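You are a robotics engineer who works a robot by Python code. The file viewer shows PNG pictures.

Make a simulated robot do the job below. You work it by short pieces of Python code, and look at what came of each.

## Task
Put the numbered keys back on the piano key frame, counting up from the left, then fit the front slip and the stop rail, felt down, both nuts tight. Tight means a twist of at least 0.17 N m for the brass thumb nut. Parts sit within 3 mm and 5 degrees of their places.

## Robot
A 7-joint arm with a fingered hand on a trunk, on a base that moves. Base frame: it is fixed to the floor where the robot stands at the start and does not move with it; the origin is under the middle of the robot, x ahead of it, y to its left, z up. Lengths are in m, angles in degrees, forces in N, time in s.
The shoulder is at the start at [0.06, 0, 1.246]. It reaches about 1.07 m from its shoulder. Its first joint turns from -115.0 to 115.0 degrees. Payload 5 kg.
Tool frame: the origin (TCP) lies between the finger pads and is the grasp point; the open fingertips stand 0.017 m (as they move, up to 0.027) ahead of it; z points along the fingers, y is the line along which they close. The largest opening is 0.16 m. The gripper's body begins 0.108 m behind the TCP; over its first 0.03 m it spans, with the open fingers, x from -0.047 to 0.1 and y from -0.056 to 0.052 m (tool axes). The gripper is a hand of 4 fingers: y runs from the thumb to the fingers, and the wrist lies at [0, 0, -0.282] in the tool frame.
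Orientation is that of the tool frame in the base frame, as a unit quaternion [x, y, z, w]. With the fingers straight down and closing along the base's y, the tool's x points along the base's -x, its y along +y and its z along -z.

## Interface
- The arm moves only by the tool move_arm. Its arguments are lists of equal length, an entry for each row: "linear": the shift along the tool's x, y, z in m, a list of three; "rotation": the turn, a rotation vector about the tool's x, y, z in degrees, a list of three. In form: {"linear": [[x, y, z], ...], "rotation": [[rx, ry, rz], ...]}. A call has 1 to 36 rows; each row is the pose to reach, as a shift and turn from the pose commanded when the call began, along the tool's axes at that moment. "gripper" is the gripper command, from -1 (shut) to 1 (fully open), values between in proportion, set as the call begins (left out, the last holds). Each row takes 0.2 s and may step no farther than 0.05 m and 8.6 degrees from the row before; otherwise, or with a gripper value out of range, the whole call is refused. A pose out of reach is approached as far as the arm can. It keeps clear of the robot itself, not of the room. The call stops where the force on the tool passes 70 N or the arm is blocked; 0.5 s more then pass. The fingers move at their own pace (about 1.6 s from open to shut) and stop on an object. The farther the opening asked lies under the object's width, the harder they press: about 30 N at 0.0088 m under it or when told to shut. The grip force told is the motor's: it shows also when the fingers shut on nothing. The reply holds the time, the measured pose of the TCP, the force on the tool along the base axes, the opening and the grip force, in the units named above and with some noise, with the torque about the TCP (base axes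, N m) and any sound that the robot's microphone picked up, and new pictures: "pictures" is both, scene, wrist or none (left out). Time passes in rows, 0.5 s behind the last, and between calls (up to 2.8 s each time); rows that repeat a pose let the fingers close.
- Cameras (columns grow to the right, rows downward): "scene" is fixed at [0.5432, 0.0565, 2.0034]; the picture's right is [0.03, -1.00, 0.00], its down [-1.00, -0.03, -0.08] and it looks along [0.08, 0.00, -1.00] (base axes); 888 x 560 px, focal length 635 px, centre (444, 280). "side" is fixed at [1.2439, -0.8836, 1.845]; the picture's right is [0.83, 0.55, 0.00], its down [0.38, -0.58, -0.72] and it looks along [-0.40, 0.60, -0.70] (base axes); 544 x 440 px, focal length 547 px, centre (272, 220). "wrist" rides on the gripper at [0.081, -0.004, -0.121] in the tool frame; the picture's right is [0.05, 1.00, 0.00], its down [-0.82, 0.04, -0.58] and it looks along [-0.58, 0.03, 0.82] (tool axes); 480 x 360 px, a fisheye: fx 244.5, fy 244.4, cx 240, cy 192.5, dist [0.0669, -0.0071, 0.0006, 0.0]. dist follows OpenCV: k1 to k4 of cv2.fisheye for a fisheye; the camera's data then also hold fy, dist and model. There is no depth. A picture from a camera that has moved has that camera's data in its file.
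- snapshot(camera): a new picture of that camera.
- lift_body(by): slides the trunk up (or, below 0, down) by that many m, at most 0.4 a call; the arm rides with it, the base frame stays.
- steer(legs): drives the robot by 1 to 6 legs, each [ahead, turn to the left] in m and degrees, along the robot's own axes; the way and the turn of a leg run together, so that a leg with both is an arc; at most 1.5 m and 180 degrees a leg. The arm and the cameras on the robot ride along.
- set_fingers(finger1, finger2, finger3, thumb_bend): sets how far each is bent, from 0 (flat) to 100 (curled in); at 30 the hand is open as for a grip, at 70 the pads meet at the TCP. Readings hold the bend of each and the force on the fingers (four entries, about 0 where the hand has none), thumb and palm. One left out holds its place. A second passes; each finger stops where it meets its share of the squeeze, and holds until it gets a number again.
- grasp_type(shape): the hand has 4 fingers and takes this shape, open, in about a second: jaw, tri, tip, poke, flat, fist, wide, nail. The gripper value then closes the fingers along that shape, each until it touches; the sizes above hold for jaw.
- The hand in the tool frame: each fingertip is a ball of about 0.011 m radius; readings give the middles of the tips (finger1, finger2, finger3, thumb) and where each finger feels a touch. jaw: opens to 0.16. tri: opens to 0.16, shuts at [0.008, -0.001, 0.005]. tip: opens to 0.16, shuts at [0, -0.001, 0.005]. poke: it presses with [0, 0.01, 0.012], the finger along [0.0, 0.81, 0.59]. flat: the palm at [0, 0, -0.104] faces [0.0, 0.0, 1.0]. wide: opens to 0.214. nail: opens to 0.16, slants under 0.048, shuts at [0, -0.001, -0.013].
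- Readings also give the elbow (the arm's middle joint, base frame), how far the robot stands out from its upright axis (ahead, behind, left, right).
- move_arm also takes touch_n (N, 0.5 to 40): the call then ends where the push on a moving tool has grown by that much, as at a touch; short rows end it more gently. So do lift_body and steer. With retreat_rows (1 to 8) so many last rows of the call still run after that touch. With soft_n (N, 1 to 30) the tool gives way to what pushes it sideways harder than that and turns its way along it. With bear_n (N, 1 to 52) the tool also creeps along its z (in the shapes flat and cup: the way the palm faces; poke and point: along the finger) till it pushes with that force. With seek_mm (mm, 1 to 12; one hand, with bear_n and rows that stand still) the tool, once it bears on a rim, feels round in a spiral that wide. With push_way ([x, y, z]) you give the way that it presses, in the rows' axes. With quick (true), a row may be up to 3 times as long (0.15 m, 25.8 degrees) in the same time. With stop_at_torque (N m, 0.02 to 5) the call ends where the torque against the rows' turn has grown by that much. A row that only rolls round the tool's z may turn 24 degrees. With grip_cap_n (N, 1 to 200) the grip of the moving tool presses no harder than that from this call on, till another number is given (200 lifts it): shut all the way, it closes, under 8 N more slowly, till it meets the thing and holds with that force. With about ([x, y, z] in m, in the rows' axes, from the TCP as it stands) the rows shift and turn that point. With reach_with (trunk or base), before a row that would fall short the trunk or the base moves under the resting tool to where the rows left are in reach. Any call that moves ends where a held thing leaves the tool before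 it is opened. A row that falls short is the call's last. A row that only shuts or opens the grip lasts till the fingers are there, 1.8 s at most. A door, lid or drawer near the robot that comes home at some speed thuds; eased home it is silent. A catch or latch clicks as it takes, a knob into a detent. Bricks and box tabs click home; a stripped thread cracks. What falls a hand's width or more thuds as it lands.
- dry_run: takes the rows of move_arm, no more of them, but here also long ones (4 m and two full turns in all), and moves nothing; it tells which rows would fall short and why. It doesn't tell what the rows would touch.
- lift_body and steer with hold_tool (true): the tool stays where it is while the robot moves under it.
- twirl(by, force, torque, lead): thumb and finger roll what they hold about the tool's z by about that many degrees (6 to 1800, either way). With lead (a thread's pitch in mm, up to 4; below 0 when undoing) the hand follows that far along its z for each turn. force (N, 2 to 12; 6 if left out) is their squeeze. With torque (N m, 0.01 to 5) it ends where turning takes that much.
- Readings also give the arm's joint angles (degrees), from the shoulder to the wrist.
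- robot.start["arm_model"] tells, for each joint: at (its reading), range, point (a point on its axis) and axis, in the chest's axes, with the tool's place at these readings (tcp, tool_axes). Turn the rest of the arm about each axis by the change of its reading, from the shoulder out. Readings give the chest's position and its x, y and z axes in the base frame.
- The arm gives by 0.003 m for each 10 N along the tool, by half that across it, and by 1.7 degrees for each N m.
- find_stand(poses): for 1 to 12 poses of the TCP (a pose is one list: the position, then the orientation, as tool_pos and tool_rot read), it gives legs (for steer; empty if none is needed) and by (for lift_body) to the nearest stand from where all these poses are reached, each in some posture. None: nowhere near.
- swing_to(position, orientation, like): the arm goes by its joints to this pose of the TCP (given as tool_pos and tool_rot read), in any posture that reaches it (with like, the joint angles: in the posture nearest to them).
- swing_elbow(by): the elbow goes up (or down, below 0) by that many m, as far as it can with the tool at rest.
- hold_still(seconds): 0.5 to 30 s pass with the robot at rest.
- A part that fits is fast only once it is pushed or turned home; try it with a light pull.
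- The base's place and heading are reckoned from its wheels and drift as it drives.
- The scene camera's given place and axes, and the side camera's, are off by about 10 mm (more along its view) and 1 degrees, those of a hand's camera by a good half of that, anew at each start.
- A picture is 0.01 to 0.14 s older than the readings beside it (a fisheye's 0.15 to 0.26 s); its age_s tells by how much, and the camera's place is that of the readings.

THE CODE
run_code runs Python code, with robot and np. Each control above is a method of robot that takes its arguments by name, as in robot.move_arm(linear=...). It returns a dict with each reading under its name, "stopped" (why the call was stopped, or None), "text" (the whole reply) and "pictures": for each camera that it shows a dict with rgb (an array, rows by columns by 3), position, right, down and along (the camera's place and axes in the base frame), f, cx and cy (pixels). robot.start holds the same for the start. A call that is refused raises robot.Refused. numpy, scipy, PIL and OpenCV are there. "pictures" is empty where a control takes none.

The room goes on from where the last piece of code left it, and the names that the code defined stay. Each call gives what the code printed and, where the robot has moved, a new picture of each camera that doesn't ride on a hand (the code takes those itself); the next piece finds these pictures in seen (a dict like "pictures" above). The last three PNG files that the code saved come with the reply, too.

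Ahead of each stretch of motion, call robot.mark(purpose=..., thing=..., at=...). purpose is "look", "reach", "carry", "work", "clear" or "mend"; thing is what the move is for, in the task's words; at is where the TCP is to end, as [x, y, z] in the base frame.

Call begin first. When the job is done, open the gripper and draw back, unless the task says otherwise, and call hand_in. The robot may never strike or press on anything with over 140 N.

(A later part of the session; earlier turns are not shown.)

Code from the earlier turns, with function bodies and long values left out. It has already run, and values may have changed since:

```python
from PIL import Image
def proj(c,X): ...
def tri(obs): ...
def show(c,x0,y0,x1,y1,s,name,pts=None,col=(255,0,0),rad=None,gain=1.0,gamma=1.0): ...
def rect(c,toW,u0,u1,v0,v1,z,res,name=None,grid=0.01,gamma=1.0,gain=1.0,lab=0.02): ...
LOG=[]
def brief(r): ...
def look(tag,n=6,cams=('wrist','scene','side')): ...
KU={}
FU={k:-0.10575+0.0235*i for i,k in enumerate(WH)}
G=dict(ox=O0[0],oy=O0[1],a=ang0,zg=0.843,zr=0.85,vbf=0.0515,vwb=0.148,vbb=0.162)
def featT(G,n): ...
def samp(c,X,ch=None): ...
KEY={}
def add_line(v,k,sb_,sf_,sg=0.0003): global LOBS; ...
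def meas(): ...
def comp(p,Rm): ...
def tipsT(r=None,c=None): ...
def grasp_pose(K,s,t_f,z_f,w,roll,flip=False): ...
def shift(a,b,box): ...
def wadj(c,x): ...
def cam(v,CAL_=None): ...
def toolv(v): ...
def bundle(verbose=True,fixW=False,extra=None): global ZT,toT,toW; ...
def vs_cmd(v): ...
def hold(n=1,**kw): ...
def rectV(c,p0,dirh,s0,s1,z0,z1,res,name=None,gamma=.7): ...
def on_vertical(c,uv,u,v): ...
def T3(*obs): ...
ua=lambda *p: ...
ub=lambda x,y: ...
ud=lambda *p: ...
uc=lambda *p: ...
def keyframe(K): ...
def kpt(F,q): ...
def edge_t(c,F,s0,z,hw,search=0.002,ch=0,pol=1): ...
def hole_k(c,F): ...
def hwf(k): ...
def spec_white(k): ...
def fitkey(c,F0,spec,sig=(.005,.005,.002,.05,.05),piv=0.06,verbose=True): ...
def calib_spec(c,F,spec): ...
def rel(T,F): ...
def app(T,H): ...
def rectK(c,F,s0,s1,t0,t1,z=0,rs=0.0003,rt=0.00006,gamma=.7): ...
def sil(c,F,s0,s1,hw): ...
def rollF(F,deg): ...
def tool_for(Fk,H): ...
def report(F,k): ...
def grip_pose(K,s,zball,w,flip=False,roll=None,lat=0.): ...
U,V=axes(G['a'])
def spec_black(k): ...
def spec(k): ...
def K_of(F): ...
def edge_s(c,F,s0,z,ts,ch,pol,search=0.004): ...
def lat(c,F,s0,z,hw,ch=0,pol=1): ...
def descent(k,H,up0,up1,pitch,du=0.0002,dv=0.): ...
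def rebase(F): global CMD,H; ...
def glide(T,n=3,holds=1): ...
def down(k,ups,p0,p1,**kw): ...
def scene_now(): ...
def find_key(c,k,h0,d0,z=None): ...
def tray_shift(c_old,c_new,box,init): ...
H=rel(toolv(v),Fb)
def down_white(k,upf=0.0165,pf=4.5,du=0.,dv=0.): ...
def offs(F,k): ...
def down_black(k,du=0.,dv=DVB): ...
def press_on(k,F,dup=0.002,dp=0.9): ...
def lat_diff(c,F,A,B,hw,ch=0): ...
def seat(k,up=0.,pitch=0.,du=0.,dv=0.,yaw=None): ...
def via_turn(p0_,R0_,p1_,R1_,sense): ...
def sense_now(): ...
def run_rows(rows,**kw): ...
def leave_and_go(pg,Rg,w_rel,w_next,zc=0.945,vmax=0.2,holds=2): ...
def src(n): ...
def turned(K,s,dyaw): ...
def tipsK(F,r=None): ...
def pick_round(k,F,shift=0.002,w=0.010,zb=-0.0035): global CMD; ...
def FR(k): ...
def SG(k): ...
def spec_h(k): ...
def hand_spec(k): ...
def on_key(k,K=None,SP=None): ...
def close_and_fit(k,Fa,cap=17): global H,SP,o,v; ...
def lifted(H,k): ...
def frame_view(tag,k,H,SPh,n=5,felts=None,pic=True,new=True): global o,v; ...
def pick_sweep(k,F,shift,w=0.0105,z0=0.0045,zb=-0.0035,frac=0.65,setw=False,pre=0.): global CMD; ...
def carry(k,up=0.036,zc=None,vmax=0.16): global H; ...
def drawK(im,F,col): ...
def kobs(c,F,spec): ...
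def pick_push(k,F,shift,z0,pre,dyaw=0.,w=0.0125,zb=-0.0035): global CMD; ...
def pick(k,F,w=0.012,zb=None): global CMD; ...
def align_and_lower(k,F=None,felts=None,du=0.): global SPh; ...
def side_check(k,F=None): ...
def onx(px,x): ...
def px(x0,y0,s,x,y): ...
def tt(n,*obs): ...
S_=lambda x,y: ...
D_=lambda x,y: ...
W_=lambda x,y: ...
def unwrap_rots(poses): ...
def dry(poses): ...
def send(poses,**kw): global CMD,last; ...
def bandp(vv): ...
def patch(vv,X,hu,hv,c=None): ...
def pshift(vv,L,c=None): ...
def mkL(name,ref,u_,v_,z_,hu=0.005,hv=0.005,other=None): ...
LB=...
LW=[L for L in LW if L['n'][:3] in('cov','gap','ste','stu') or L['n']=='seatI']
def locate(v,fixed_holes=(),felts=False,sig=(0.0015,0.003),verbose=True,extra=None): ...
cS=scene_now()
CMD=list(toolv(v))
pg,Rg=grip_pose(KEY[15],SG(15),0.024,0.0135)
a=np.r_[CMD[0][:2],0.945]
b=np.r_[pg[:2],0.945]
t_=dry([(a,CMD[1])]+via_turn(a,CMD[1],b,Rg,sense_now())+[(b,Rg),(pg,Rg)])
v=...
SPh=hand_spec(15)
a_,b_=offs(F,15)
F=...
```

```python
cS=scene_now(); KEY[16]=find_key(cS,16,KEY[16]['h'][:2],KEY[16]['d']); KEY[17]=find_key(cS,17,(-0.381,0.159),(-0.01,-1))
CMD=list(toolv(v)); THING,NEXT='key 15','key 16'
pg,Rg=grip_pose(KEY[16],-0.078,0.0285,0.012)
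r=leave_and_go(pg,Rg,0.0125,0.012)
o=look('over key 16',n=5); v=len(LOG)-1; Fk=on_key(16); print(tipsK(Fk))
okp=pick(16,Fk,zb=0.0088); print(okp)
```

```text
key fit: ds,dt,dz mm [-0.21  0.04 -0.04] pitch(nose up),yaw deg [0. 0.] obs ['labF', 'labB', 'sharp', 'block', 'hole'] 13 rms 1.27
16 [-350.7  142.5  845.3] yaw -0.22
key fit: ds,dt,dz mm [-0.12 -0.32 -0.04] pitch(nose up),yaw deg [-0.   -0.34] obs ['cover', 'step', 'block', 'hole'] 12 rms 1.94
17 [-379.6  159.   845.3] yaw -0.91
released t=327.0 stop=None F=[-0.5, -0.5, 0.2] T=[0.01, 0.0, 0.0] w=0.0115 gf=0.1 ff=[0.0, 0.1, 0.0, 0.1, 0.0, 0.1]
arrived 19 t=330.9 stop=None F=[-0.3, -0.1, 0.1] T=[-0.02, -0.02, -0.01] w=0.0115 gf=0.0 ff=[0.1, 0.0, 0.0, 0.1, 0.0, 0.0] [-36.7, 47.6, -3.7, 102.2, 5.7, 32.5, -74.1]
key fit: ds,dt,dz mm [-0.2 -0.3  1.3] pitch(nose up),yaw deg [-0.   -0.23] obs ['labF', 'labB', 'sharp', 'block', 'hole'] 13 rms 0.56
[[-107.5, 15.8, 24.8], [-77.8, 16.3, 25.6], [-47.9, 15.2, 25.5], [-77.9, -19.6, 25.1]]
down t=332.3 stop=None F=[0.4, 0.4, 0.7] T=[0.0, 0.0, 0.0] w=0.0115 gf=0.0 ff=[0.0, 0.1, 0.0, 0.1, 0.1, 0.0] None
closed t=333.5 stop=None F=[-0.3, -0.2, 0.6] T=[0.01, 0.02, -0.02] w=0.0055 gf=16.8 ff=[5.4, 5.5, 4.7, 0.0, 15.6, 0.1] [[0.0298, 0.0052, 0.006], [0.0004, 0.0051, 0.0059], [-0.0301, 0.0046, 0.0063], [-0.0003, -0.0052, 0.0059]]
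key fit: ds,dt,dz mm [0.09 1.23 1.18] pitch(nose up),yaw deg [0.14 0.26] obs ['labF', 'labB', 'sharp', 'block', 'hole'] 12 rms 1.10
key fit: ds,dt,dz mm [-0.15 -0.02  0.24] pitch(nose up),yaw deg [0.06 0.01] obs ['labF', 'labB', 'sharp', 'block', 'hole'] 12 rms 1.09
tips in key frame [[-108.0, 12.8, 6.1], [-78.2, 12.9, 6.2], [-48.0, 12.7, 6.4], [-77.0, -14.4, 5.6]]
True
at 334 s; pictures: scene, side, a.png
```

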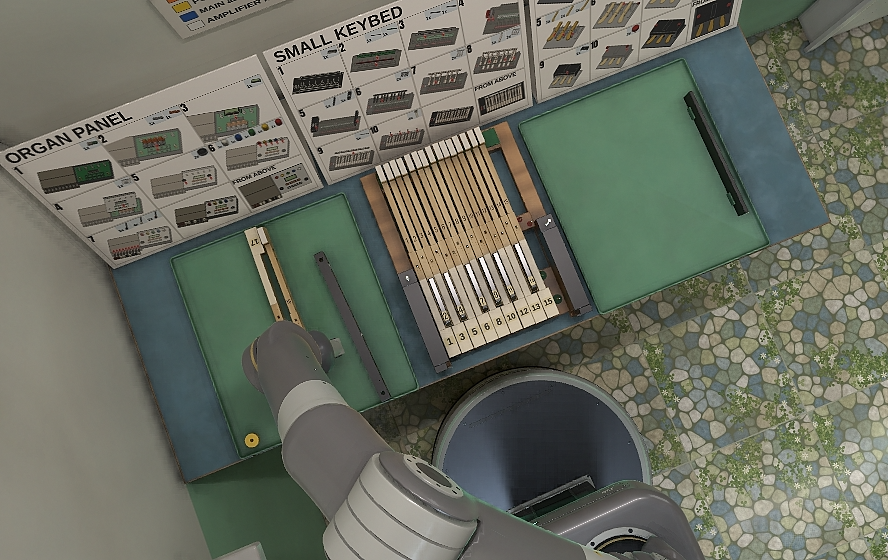

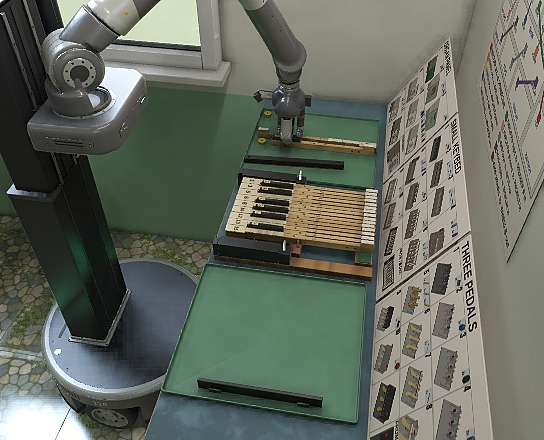

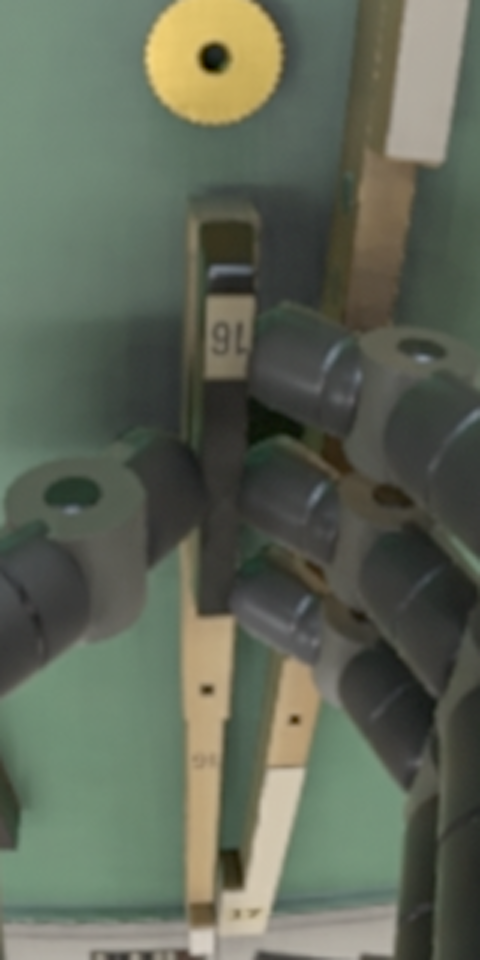

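```python
LB2=[mkL('lab%d'%k_,107,FU[k_]-0.0005,0.001,0.8772,0.007,0.007) for k_ in(5,6,8,10,12)]+[mkL('cheekO1',107,0.1495,0.02,0.8818,0.004,0.012),mkL('cheekO2',107,0.1495,0.06,0.8818,0.004,0.010),mkL('cheekI',107,0.1205,-0.005,0.8813,0.004,0.008)]
EXTRA=LB2; YB=0.0
r=carry(16,up=0.035)
SPh=hand_spec(16); F=frame_view('key 16 over pins',16,H,SPh,pic=False)
a_,b_=offs(F,16)
if abs(a_[2]-35)<4 and abs(b_[2]-35)<6:
    F,ok=align_and_lower(16,F,du=-0.0002); print(ok)
    side_check(16,F)
show(cam(v),100,0,380,360,3,'c.png',gamma=.8)
```

```text
carried 23 t=338.2 stop=None F=[-0.4, 0.1, -1.2] T=[-0.04, 0.07, 0.04] w=0.0058 gf=16.7 ff=[5.7, 5.8, 5.3, 0.1, 16.7, 0.1]
view 117 g17 lab5 lab6 lab8 lab10 lab12 cheekI rms/sig 0.08 corr mm [-0.9  0.9 -0.4] deg [0.04 0.   0.03]
true-cmd mm [ 0.1  3.4 -1.5] deg [0.04 0.07 0.45]
key fit: ds,dt,dz mm [ 0.09 -0.2   0.02] pitch(nose up),yaw deg [0.07 0.48] obs ['labF', 'labB', 'sharp', 'block', 'hole'] 3 rms 0.63
hole foot off pin (u,v,up) mm [-1.03  4.02 33.54] front off pin [ 0.73  4.03 33.58]
view 118 g17 lab5 lab6 lab8 lab10 lab12 rms/sig 0.17 corr mm [-0.2  1.2 -0.1] deg [ 0.07 -0.05  0.1 ]
true-cmd mm [-0.3  0.3  0. ] deg [ 0.27  0.16 -0.11]
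key fit: ds,dt,dz mm [-0.   -0.04  0.04] pitch(nose up),yaw deg [-0.08 -0.09] obs ['labF', 'labB', 'sharp', 'block', 'hole'] 3 rms 0.44
hole foot off pin (u,v,up) mm [-0.29 -0.09 26.84] front off pin [-0.67 -0.08 25.2 ]
STOPPED stopped in row 9: the force on the tool changed by as much as was asked; the commanded pose now lies on the row's line, as far along as the tool got
lowered t=341.7 stop=stopped in row 9: the force on the tool changed by as much as was asked; the commanded pose now lies on the row's line, as far along as the tool got F=[0.8, -0.4, -0.4] T=[-0.04, 0.01, 0.0] w=0.0059 gf=16.8 ff=[5.2, 5.6, 5.5, 0.0, 17.1, 0.0]
view 119 g17 r17 lab5 lab6 lab8 lab10 lab12 rms/sig 0.32 corr mm [-0.1 -0.4 -0.1] deg [-0.02 -0.01 -0.04]
true-cmd mm [ 0.  -0.5 -0.2] deg [-0.02 -0.01 -0.04]
key fit: ds,dt,dz mm [ 0.09 -0.    0.07] pitch(nose up),yaw deg [-0.34  0.09] obs ['labF', 'labB', 'sharp', 'block', 'hole'] 3 rms 0.48
hole foot off pin (u,v,up) mm [-0.1  -1.5  11.62] front off pin [-0.24 -1.46  8.83]
False
at 342 s; pictures: scene, side, a.png, b.png, c.png
```

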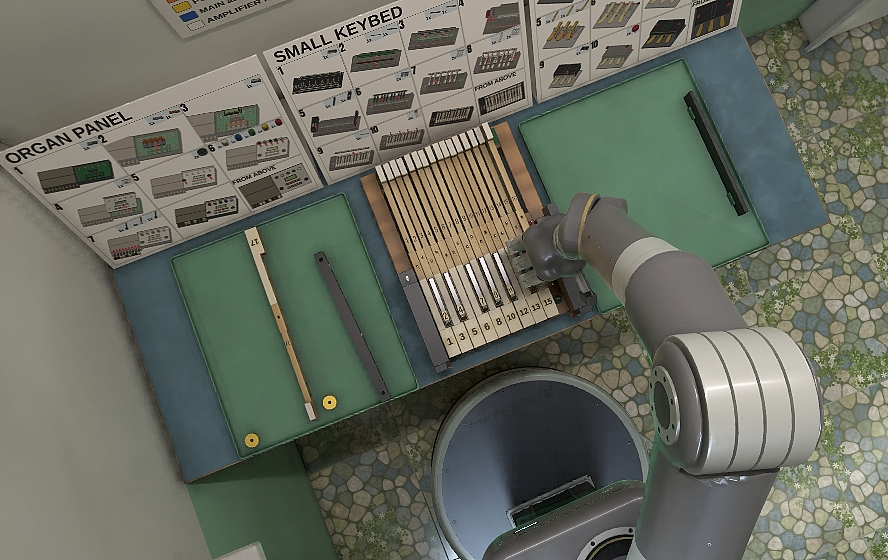

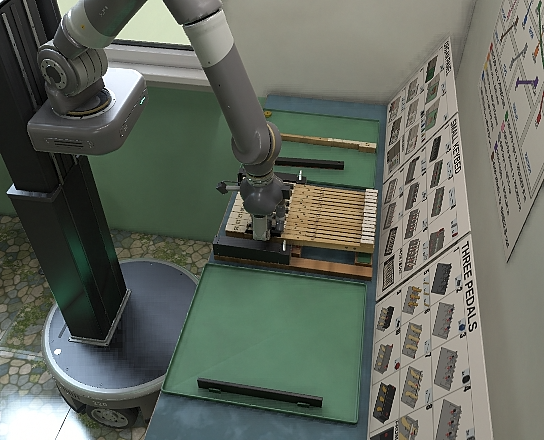

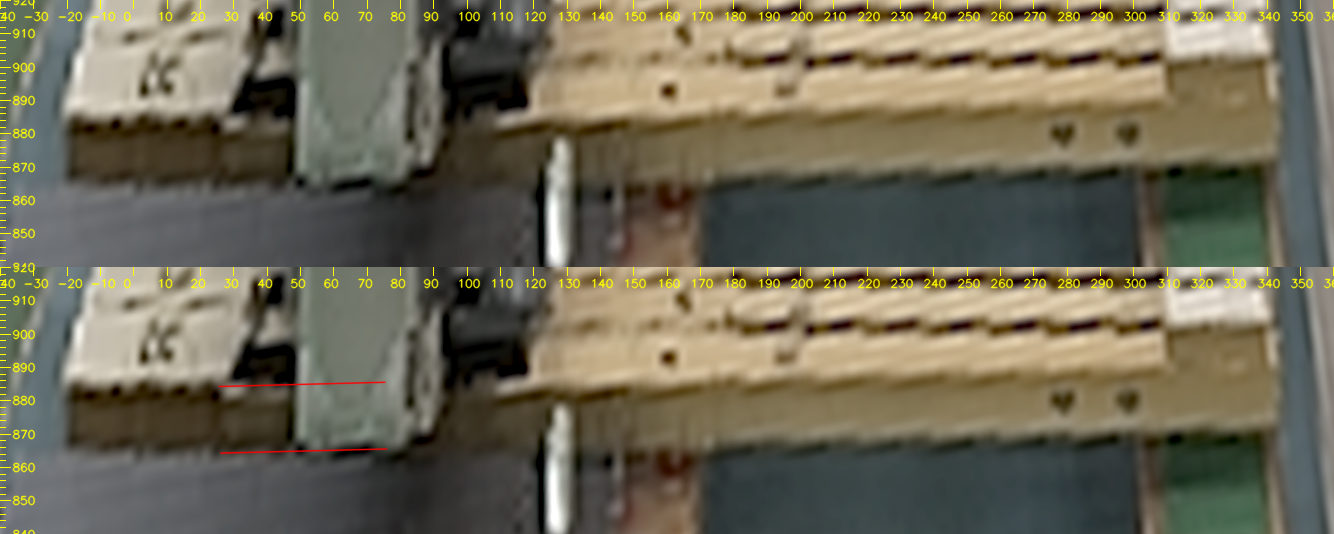

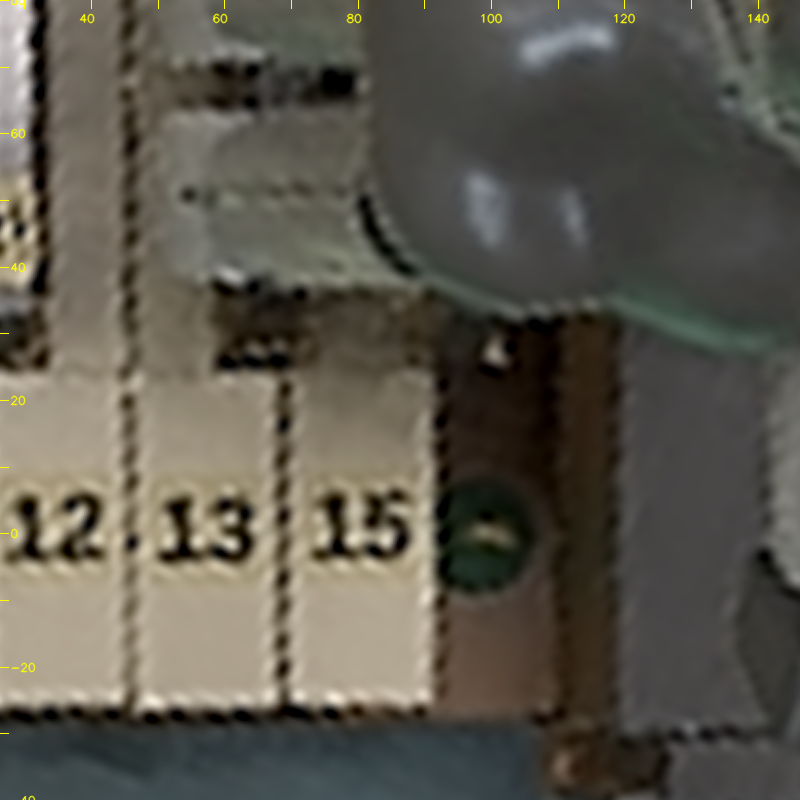

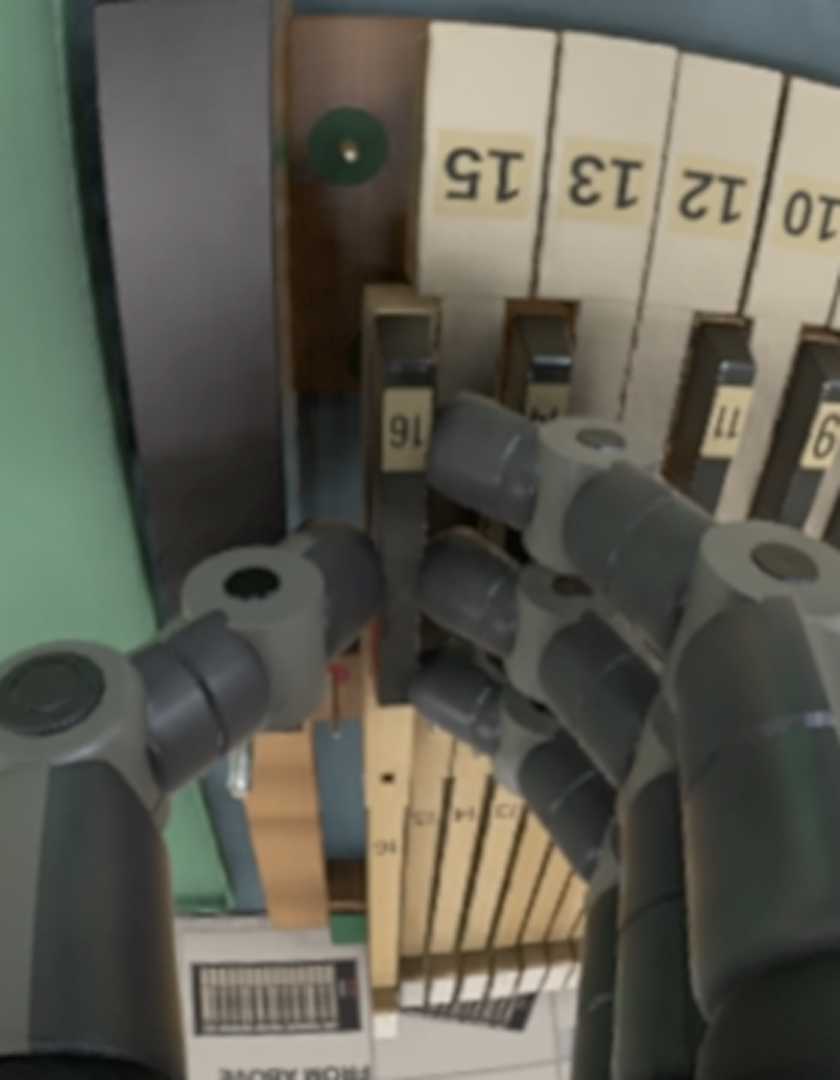

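```python
a_,b_=offs(F,16); rebase(F); p0_=-np.degrees(np.arcsin(-F[1][2,0])); print(p0_)
r=send([tool_for(seat(16,u_,p_,-0.0001,dv_),H) for u_,p_,dv_ in ((0.0114,1.5,-0.0008),(0.0105,1.65,-0.0002),(0.0096,1.8,-0.0001),(0.0093,1.85,-0.0001))],touch_n=3); print(brief(r),r.get('touch'))
F=frame_view('key 16 down',16,H,SPh,pic=False); side_check(16,F)
```

```text
1.4570730465302277
t=342.6 stop=None F=[0.7, -0.1, 0.0] T=[-0.07, 0.1, 0.01] w=0.0060 gf=17.3 ff=[6.0, 5.5, 5.3, 0.0, 18.1, 0.1] [[0.0298, 0.0057, 0.0063], [0.0003, 0.0048, 0.0064], [-0.0297, 0.0057, 0.0061], [-0.0004, -0.0056, 0.0057]]
view 120 g17 lab5 lab6 lab8 lab10 lab12 cheekO2 rms/sig 3.35 corr mm [-0.   0.9 -0.6] deg [-0.05  0.01 -0.02]
true-cmd mm [-0.9 -1.1  1.1] deg [-0.01  0.17 -0.04]
key fit: ds,dt,dz mm [-0.12 -0.01 -0.  ] pitch(nose up),yaw deg [ 0.23 -0.04] obs ['labF', 'labB', 'sharp', 'block', 'hole'] 3 rms 0.73
hole foot off pin (u,v,up) mm [-0.93 -1.38 10.06] front off pin [-1.09 -1.34  6.98]
at 343 s; pictures: scene, side, a.png, b.png
```

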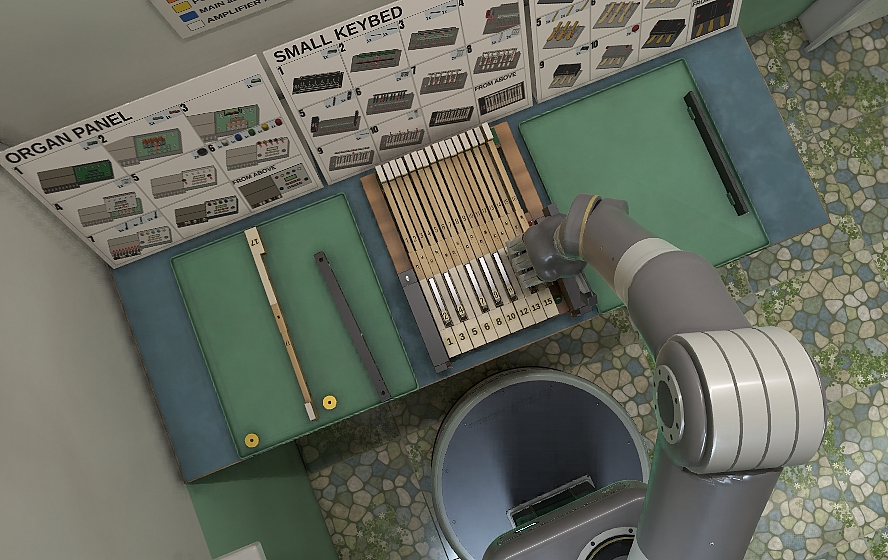

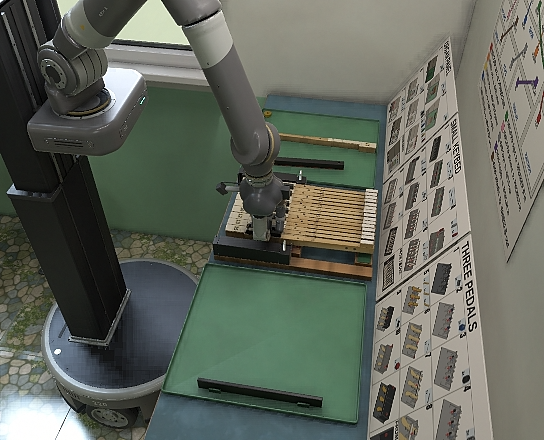

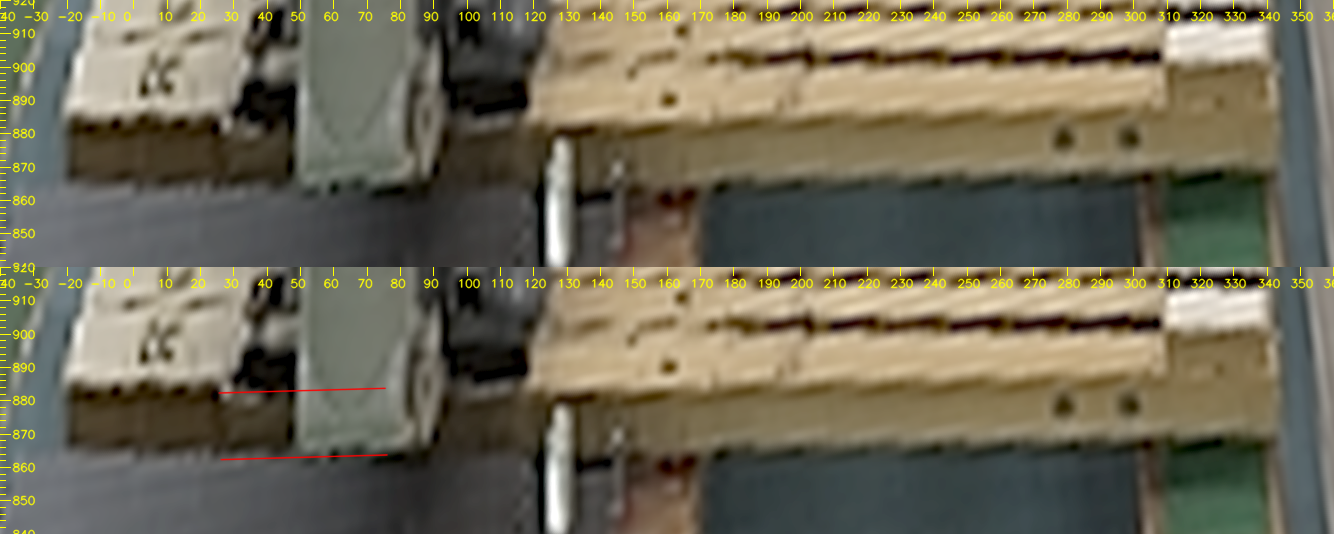

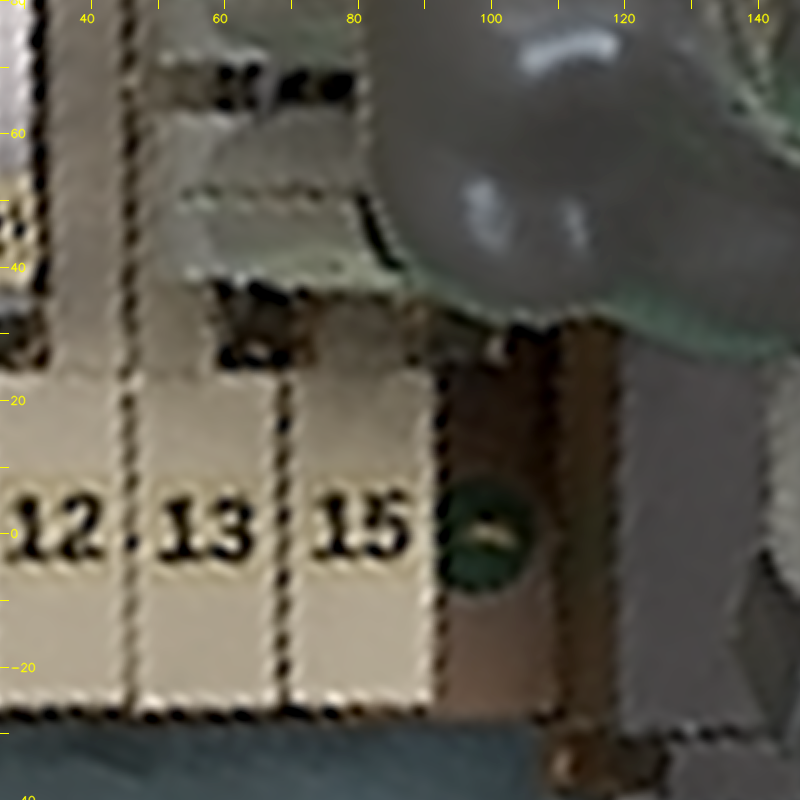

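```python
cS=scene_now(); KEY[17]=find_key(cS,17,KEY[17]['h'][:2],KEY[17]['d'])
locate(v,felts=[('g',17)],extra=LB2[:5])
CMD=list(toolv(v)); THING,NEXT='key 16','key 17'
pg,Rg=grip_pose(KEY[17],SG(17),0.024,0.0135)
a=np.r_[CMD[0][:2],0.945]; b=np.r_[pg[:2],0.945]
t_=dry([(a,CMD[1])]+via_turn(a,CMD[1],b,Rg,sense_now())+[(b,Rg),(pg,Rg)]); print(t_)
if t_.startswith('every row'):
    r=leave_and_go(pg,Rg,0.0095,0.0135)
    o=look('over key 17',n=5); v=len(LOG)-1; Fk=on_key(17); print(tipsK(Fk))
    okp=pick(17,Fk,w=0.0135,zb=-0.003); print(okp)
```

```text
key fit: ds,dt,dz mm [-0.08  0.1  -0.04] pitch(nose up),yaw deg [-0.    0.03] obs ['cover', 'step', 'block', 'hole'] 12 rms 2.19
17 [-379.6  159.   845.3] yaw -0.88
view 120 g17 lab5 lab6 lab8 lab10 lab12 rms/sig 0.27 corr mm [0.3 0.6 0.4] deg [-0.01 -0.11 -0.06]
every row is in reach
fingertips at the last pose, as now bent (base frame): [[0.555, 0.333, 0.868], [0.528, 0.321, 0.868], [0.5, 0.31, 0.868], [0.517, 0.347, 0.868]]
released t=343.8 stop=None F=[-0.1, 0.1, -0.1] T=[-0.01, 0.01, 0.02] w=0.0090 gf=0.0 ff=[0.1, 0.0, 0.1, 0.0, 0.0, 0.0]
arrived 29 t=349.8 stop=None F=[0.4, -1.2, -0.2] T=[0.02, 0.01, 0.02] w=0.0130 gf=0.2 ff=[0.0, 0.0, 0.1, 0.0, 0.1, 0.0] [-72.9, 72.0, -55.1, 86.2, 41.3, 69.1, 75.6]
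key fit: ds,dt,dz mm [ 0.09 -0.79  1.04] pitch(nose up),yaw deg [ 0.05 -0.28] obs ['cover', 'step', 'block', 'hole'] 12 rms 0.51
[[34.8, 17.5, 23.0], [64.9, 18.0, 22.3], [95.1, 17.3, 23.2], [65.6, -19.3, 21.3]]
down t=351.6 stop=None F=[0.3, 0.8, -0.8] T=[0.04, -0.01, -0.02] w=0.0130 gf=0.1 ff=[0.0, 0.1, 0.0, 0.1, 0.0, 0.1] None
closed t=352.6 stop=None F=[0.1, -0.1, -0.3] T=[-0.02, 0.02, 0.01] w=0.0068 gf=17.2 ff=[5.0, 5.0, 5.1, 0.0, 15.1, 0.1] [[0.0303, 0.0054, 0.0053], [0.0005, 0.005, 0.0052], [-0.0303, 0.0048, 0.0053], [-0.0002, -0.0059, 0.0049]]
key fit: ds,dt,dz mm [ 1.06  0.8  -0.74] pitch(nose up),yaw deg [-0.26  0.25] obs ['cover', 'step', 'block', 'hole'] 12 rms 0.44
key fit: ds,dt,dz mm [ 0.04  0.01 -0.15] pitch(nose up),yaw deg [-0.1  -0.01] obs ['cover', 'step', 'block', 'hole'] 12 rms 0.39
tips in key frame [[33.0, 13.2, -3.5], [63.2, 13.1, -3.1], [93.4, 13.0, -3.6], [63.0, -15.9, -4.3]]
True
at 353 s; pictures: scene, side, a.png
```

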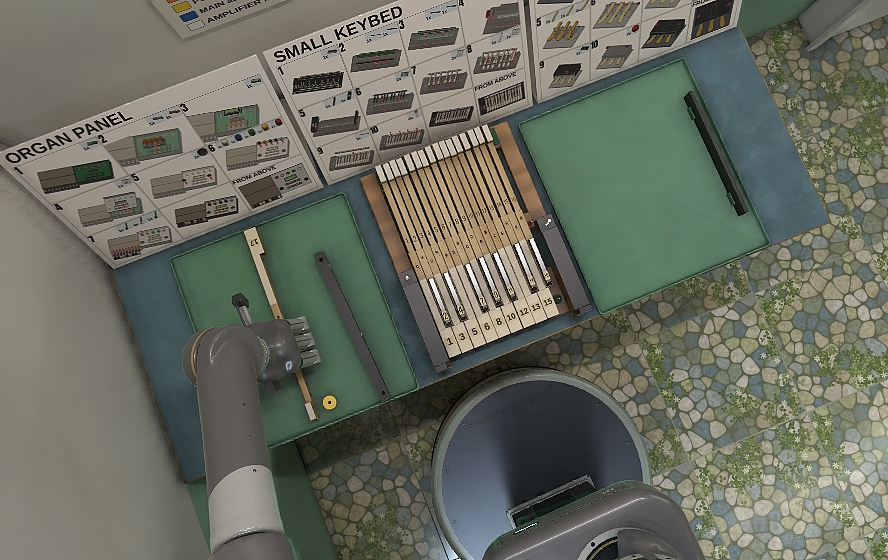

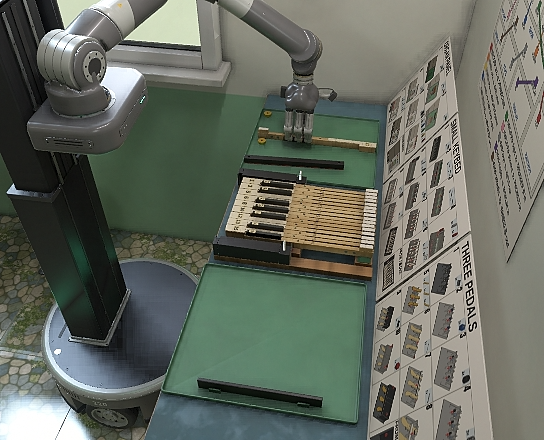

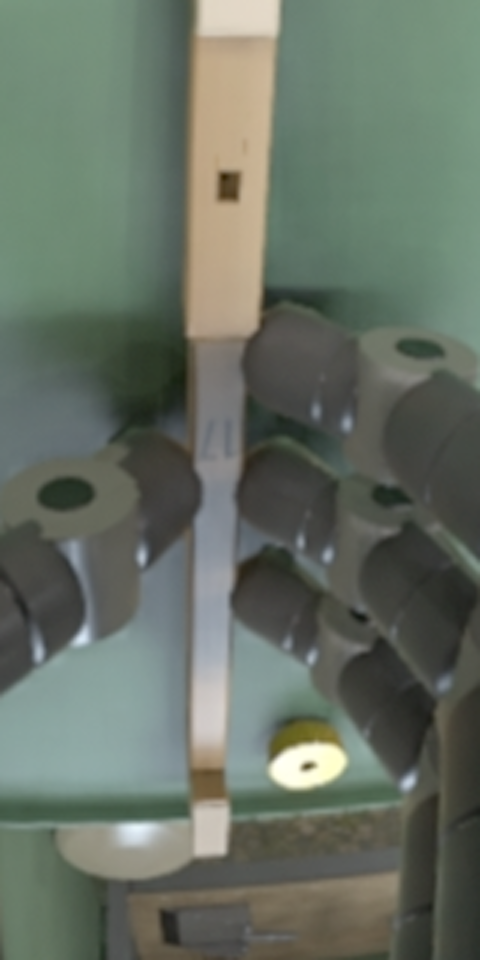

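```python
LW2=[mkL('gap%d'%k_,113,(KU[k_]+KU[k_+1])/2,0.134,0.876,0.005,0.005) for k_ in(7,8,9,10,11,12)]+[mkL('step%d'%k_,113,(KU[k_]+KU[k_+1])/2,0.174,0.876,0.005,0.004) for k_ in(5,6,7,8,9)]
LW2+=[mkL('cov56',113,-0.0474,0.1225,0.8768,0.006,0.004),mkL('cov1213',113,0.047,0.1225,0.8768,0.006,0.004),mkL('stud',113,0.1343,0.1318,0.910,0.0035,0.0035),mkL('seatB',113,0.140,0.146,0.878,0.004,0.004)]
EXTRA=LW2; YB=-0.15; UPF=0.0138; PF=4.4
r=carry(17,up=0.036)
SPh=hand_spec(17); F=frame_view('key 17 over pins',17,H,SPh,pic=False)
show(cam(v),100,0,420,360,3,'c.png',gamma=.8); side_check(17,F)
```

```text
carried 31 t=359.3 stop=None F=[-0.4, 1.1, -0.1] T=[-0.02, -0.03, 0.0] w=0.0066 gf=16.6 ff=[4.9, 5.4, 5.3, 0.0, 15.3, 0.0]
view 123 gap7 gap8 gap9 gap10 gap11 gap12 step5 step6 step7 step8 step9 cov56 cov1213 rms/sig 0.16 corr mm [-0.6 -1.  -0.6] deg [-0.04 -0.03 -0.01]
true-cmd mm [ 0.2 -0.1 -1.7] deg [ 0.02 -0.12  0.08]
key fit: ds,dt,dz mm [-0.61 -0.35  0.34] pitch(nose up),yaw deg [ 0.3  -0.41] obs ['cover', 'block', 'hole'] 2 rms 0.35
hole foot off pin (u,v,up) mm [ 0.2  -1.04 35.  ] front off pin [-1.02 -0.99 35.73]
at 359 s; pictures: scene, side, c.png, a.png, b.png
```

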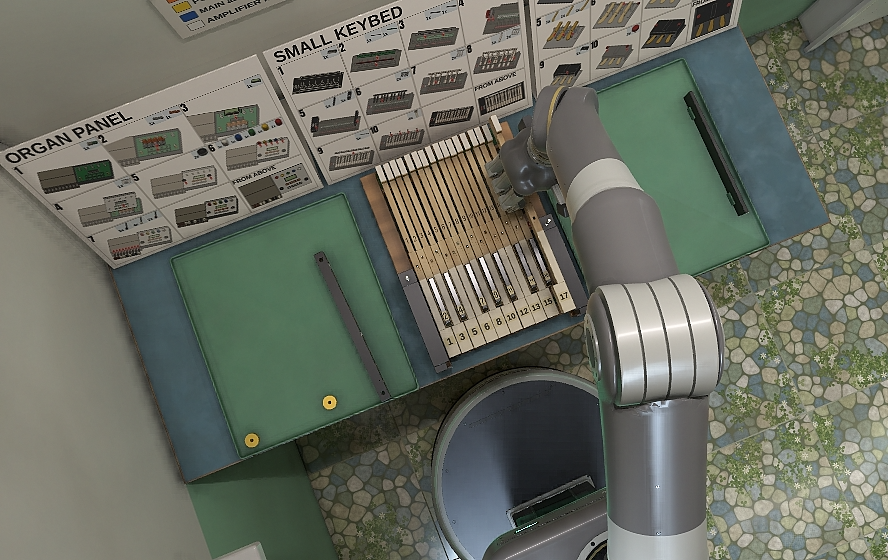

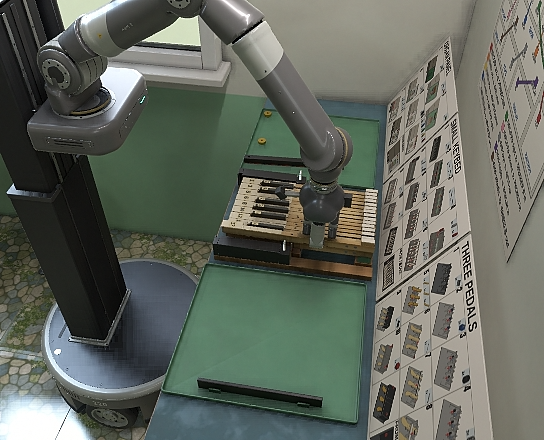

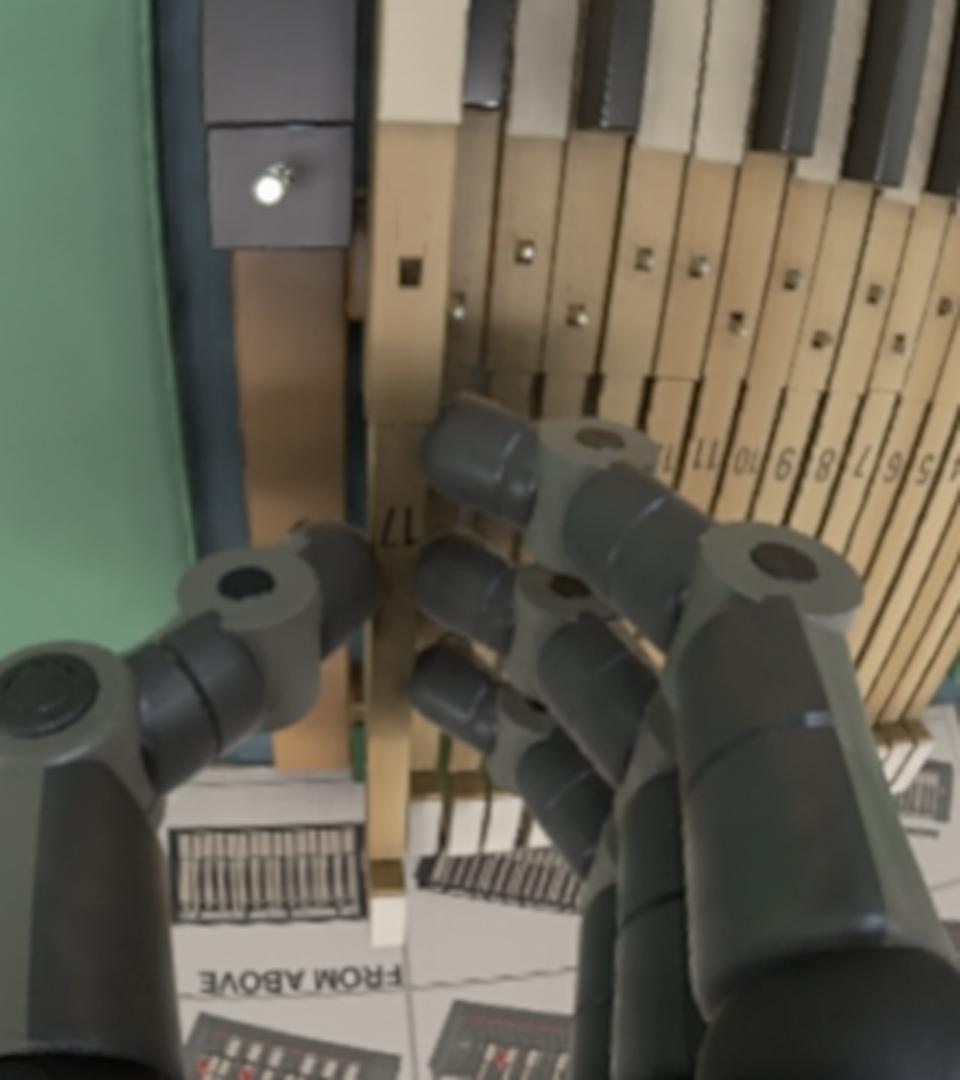

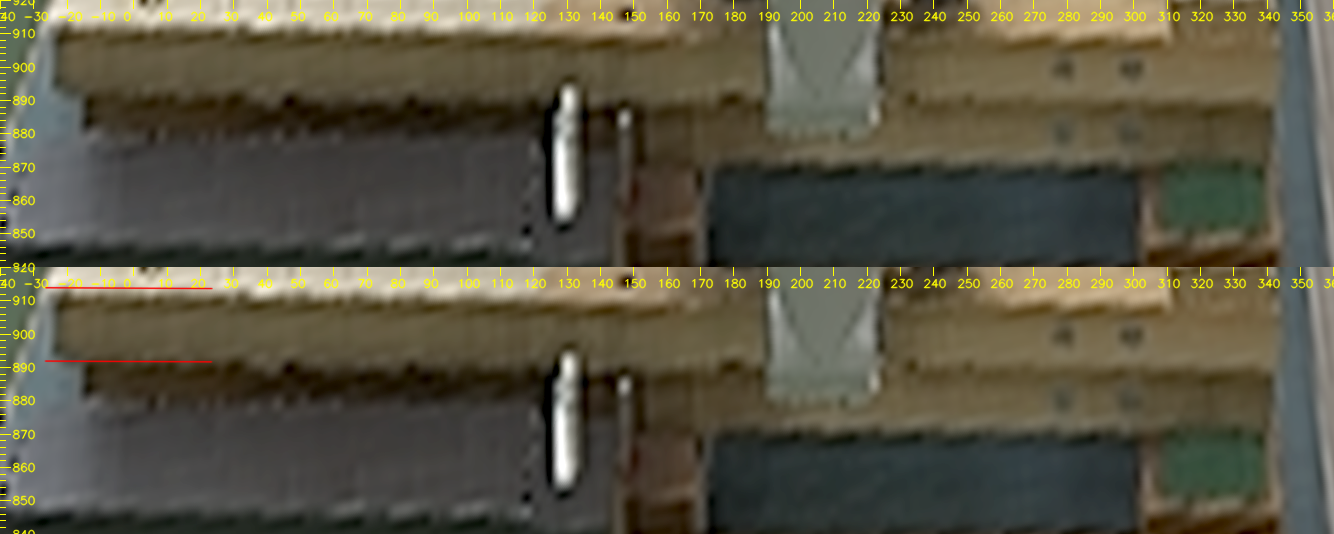

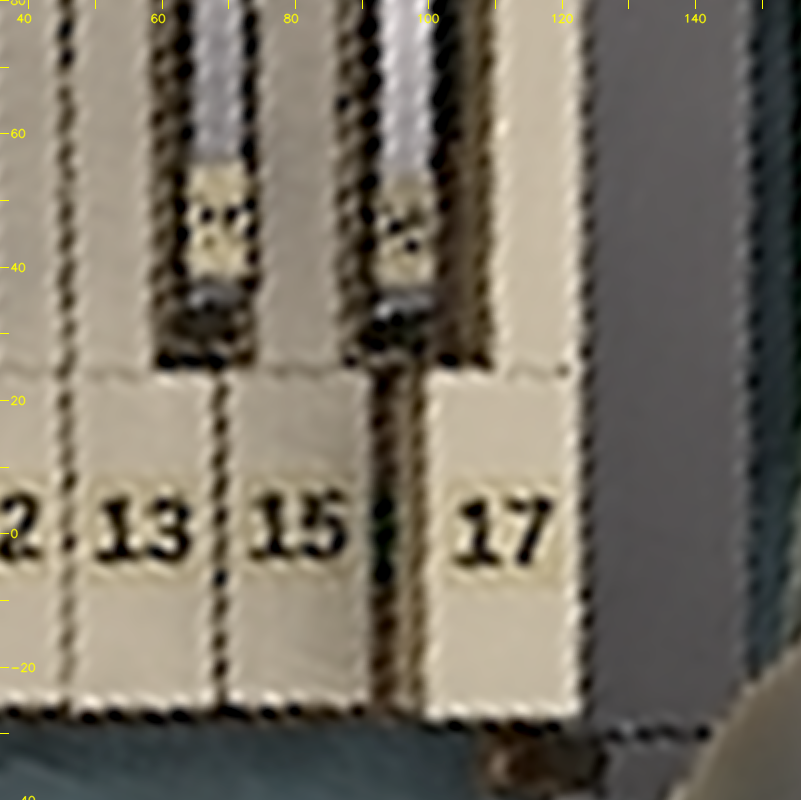

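```python
def stud_top(c,X,rad=0.0032):
    """centre of the stud's bright flat top near X"""
    X=np.array(X,float); a=np.arange(-0.005,0.00501,0.00015); A,B=np.meshgrid(a,a)
    for it in range(5):
        vv,ok=samp(c,X+A.reshape(-1,1)*U+B.reshape(-1,1)*V)
        if not ok.all(): return None
        I=vv.mean(1).reshape(A.shape); m=np.hypot(A,B)<rad; hi=np.percentile(I[m],92); lo=np.percentile(I,25)
        w=np.clip(I-(lo+0.72*(hi-lo)),0,0.2*(hi-lo))*m
        X=X+U*(w*A).sum()/w.sum()+V*(w*B).sum()/w.sum()
    return X
XS=toW([0.1343,0.1318,0.910]); ob=[]
for vv in (80,81,84,92,93,94,100,101,102,111,112,113,114,123):
    q=stud_top(cam(vv),XS)
    if q is not None:
        print(vv,np.round(toT(q)*1000,2),np.round(toT(cam(vv)['position'])*1000))
        if vv<123: ob.append((cam(vv),proj(cam(vv),q)[0]))
X,e=tri(ob); print(np.round(toT(X)*1000,2),e)
Image.fromarray(np.hstack([rect(cam(vv),toW,0.122,0.147,0.12,0.145,0.910,0.0001,None,gamma=1) for vv in(94,101,113,123)])).save('a.png')
print('seated pins in view 123',[np.round((toT(stud_top(cam(123),toW(featT(G,('r',k_))+[0,0,0.0243]),0.0016))-featT(G,('r',k_)))[:2]*1000,2).tolist() for k_ in(12,13,14,15,16)])
print('seated pins in view 112',[np.round((toT(stud_top(cam(112),toW(featT(G,('r',k_))+[0,0,0.0243]),0.0016))-featT(G,('r',k_)))[:2]*1000,2).tolist() for k_ in(10,11,12,13,14)])
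print('seated pins in view 100',[np.round((toT(stud_top(cam(100),toW(featT(G,('r',k_))+[0,0,0.0243]),0.0016))-featT(G,('r',k_)))[:2]*1000,2).tolist() for k_ in(8,9,10,11,12)])
```

```text
80 [133.62 132.16 910.  ] [  26.  120. 1038.]
92 [133.75 132.12 910.  ] [  56.  123. 1035.]
93 [133.66 132.17 910.  ] [  56.  124. 1027.]
94 [133.77 132.22 910.  ] [  57.  123. 1026.]
100 [133.78 132.09 910.  ] [  69.  123. 1035.]
101 [133.79 132.12 910.  ] [  69.  125. 1028.]
102 [133.6  131.83 910.  ] [  69.  114. 1014.]
111 [133.8  132.12 910.  ] [  94.  122. 1033.]
112 [133.91 132.28 910.  ] [  98.  125. 1028.]
113 [133.86 131.98 910.  ] [  97.  124. 1026.]
114 [133.85 131.79 910.  ] [  95.  114. 1013.]
123 [134.09 131.87 910.  ] [ 125.  122. 1037.]
[134.11 132.14 909.34] [array([ 0.1, -0.2]), array([ 0.1, -0.1]), array([-0. , -0.1]), array([ 0.1, -0.3]), array([ 0., -0.]), array([ 0.1, -0.1]), array([-0.1,  0.5]), array([-0.2, -0. ]), array([-0. , -0.4]), array([-0.1,  0.3]), array([0.1, 0.6])]
seated pins in view 123 [[-0.66, -0.36], [-1.5, -0.5], [-0.35, -0.21], [-0.17, -0.41], [-0.14, -0.49]]
seated pins in view 112 [[-0.88, 0.06], [-0.53, 0.14], [-0.42, -0.17], [-0.39, -0.12], [-0.26, -0.26]]
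seated pins in view 100 [[-0.97, 0.02], [-0.57, -0.04], [-1.68, -0.07], [-0.16, -0.19], [1.83, -0.03]]
at 359 s; pictures: a.png
```

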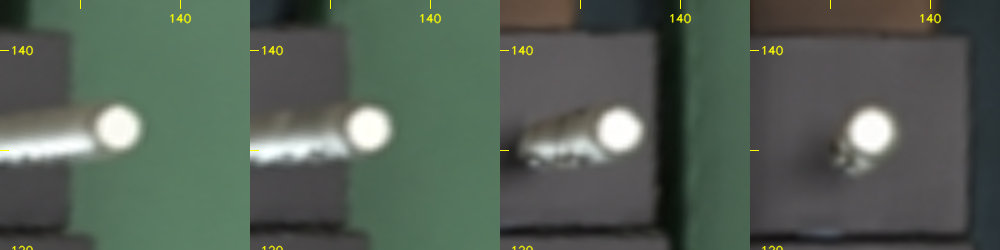

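```python
STUD_R=X.copy()
F,ok=align_and_lower(17,F); print(ok)
side_check(17,F)
```

```text
view 124 gap7 gap8 gap9 gap10 gap11 gap12 step5 step6 step7 step8 step9 cov56 cov1213 stud rms/sig 0.20 corr mm [-0.2 -0.5  1.3] deg [-0.03 -0.    0.04]
true-cmd mm [0.1 0.6 1.5] deg [ 0.06  0.03 -0.3 ]
key fit: ds,dt,dz mm [-0.04 -0.02  0.19] pitch(nose up),yaw deg [ 0.1  -0.01] obs ['cover', 'block', 'hole'] 2 rms 0.21
hole foot off pin (u,v,up) mm [-0.23  0.56 28.03] front off pin [-1.41  0.6  27.36]
view 125 gap7 gap8 gap9 gap10 gap11 gap12 step5 step6 step7 step8 step9 cov56 cov1213 stud rms/sig 0.20 corr mm [0.2 1.4 1.1] deg [ 0.03 -0.02  0.01]
true-cmd mm [-0.1 -0.1 -0. ] deg [0.02 0.01 0.22]
key fit: ds,dt,dz mm [-0.01 -0.06  0.14] pitch(nose up),yaw deg [ 0.06 -0.03] obs ['cover', 'block', 'hole'] 2 rms 0.15
hole foot off pin (u,v,up) mm [ 0.21 -0.09 26.06] front off pin [ 0.32 -0.09 25.4 ]
lowered t=363.3 stop=None F=[-0.8, -0.7, -0.7] T=[0.0, 0.0, -0.02] w=0.0065 gf=17.0 ff=[5.4, 5.1, 5.0, 0.0, 15.5, 0.1]
view 126 gap7 gap8 gap9 gap10 gap11 gap12 step5 step6 step7 step8 step9 cov1213 rms/sig 0.24 corr mm [0.3 0.6 1.2] deg [-0.01  0.02 -0.09]
true-cmd mm [-0.7 -0.   0.5] deg [-0.08 -0.03  0.1 ]
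key fit: ds,dt,dz mm [0.07 0.   0.58] pitch(nose up),yaw deg [ 0.37 -0.01] obs ['cover', 'block', 'hole'] 2 rms 0.44
hole foot off pin (u,v,up) mm [-0.5  -0.24 15.42] front off pin [-0.64  0.12  5.31]
True
at 363 s; pictures: scene, side, a.png, b.png
```

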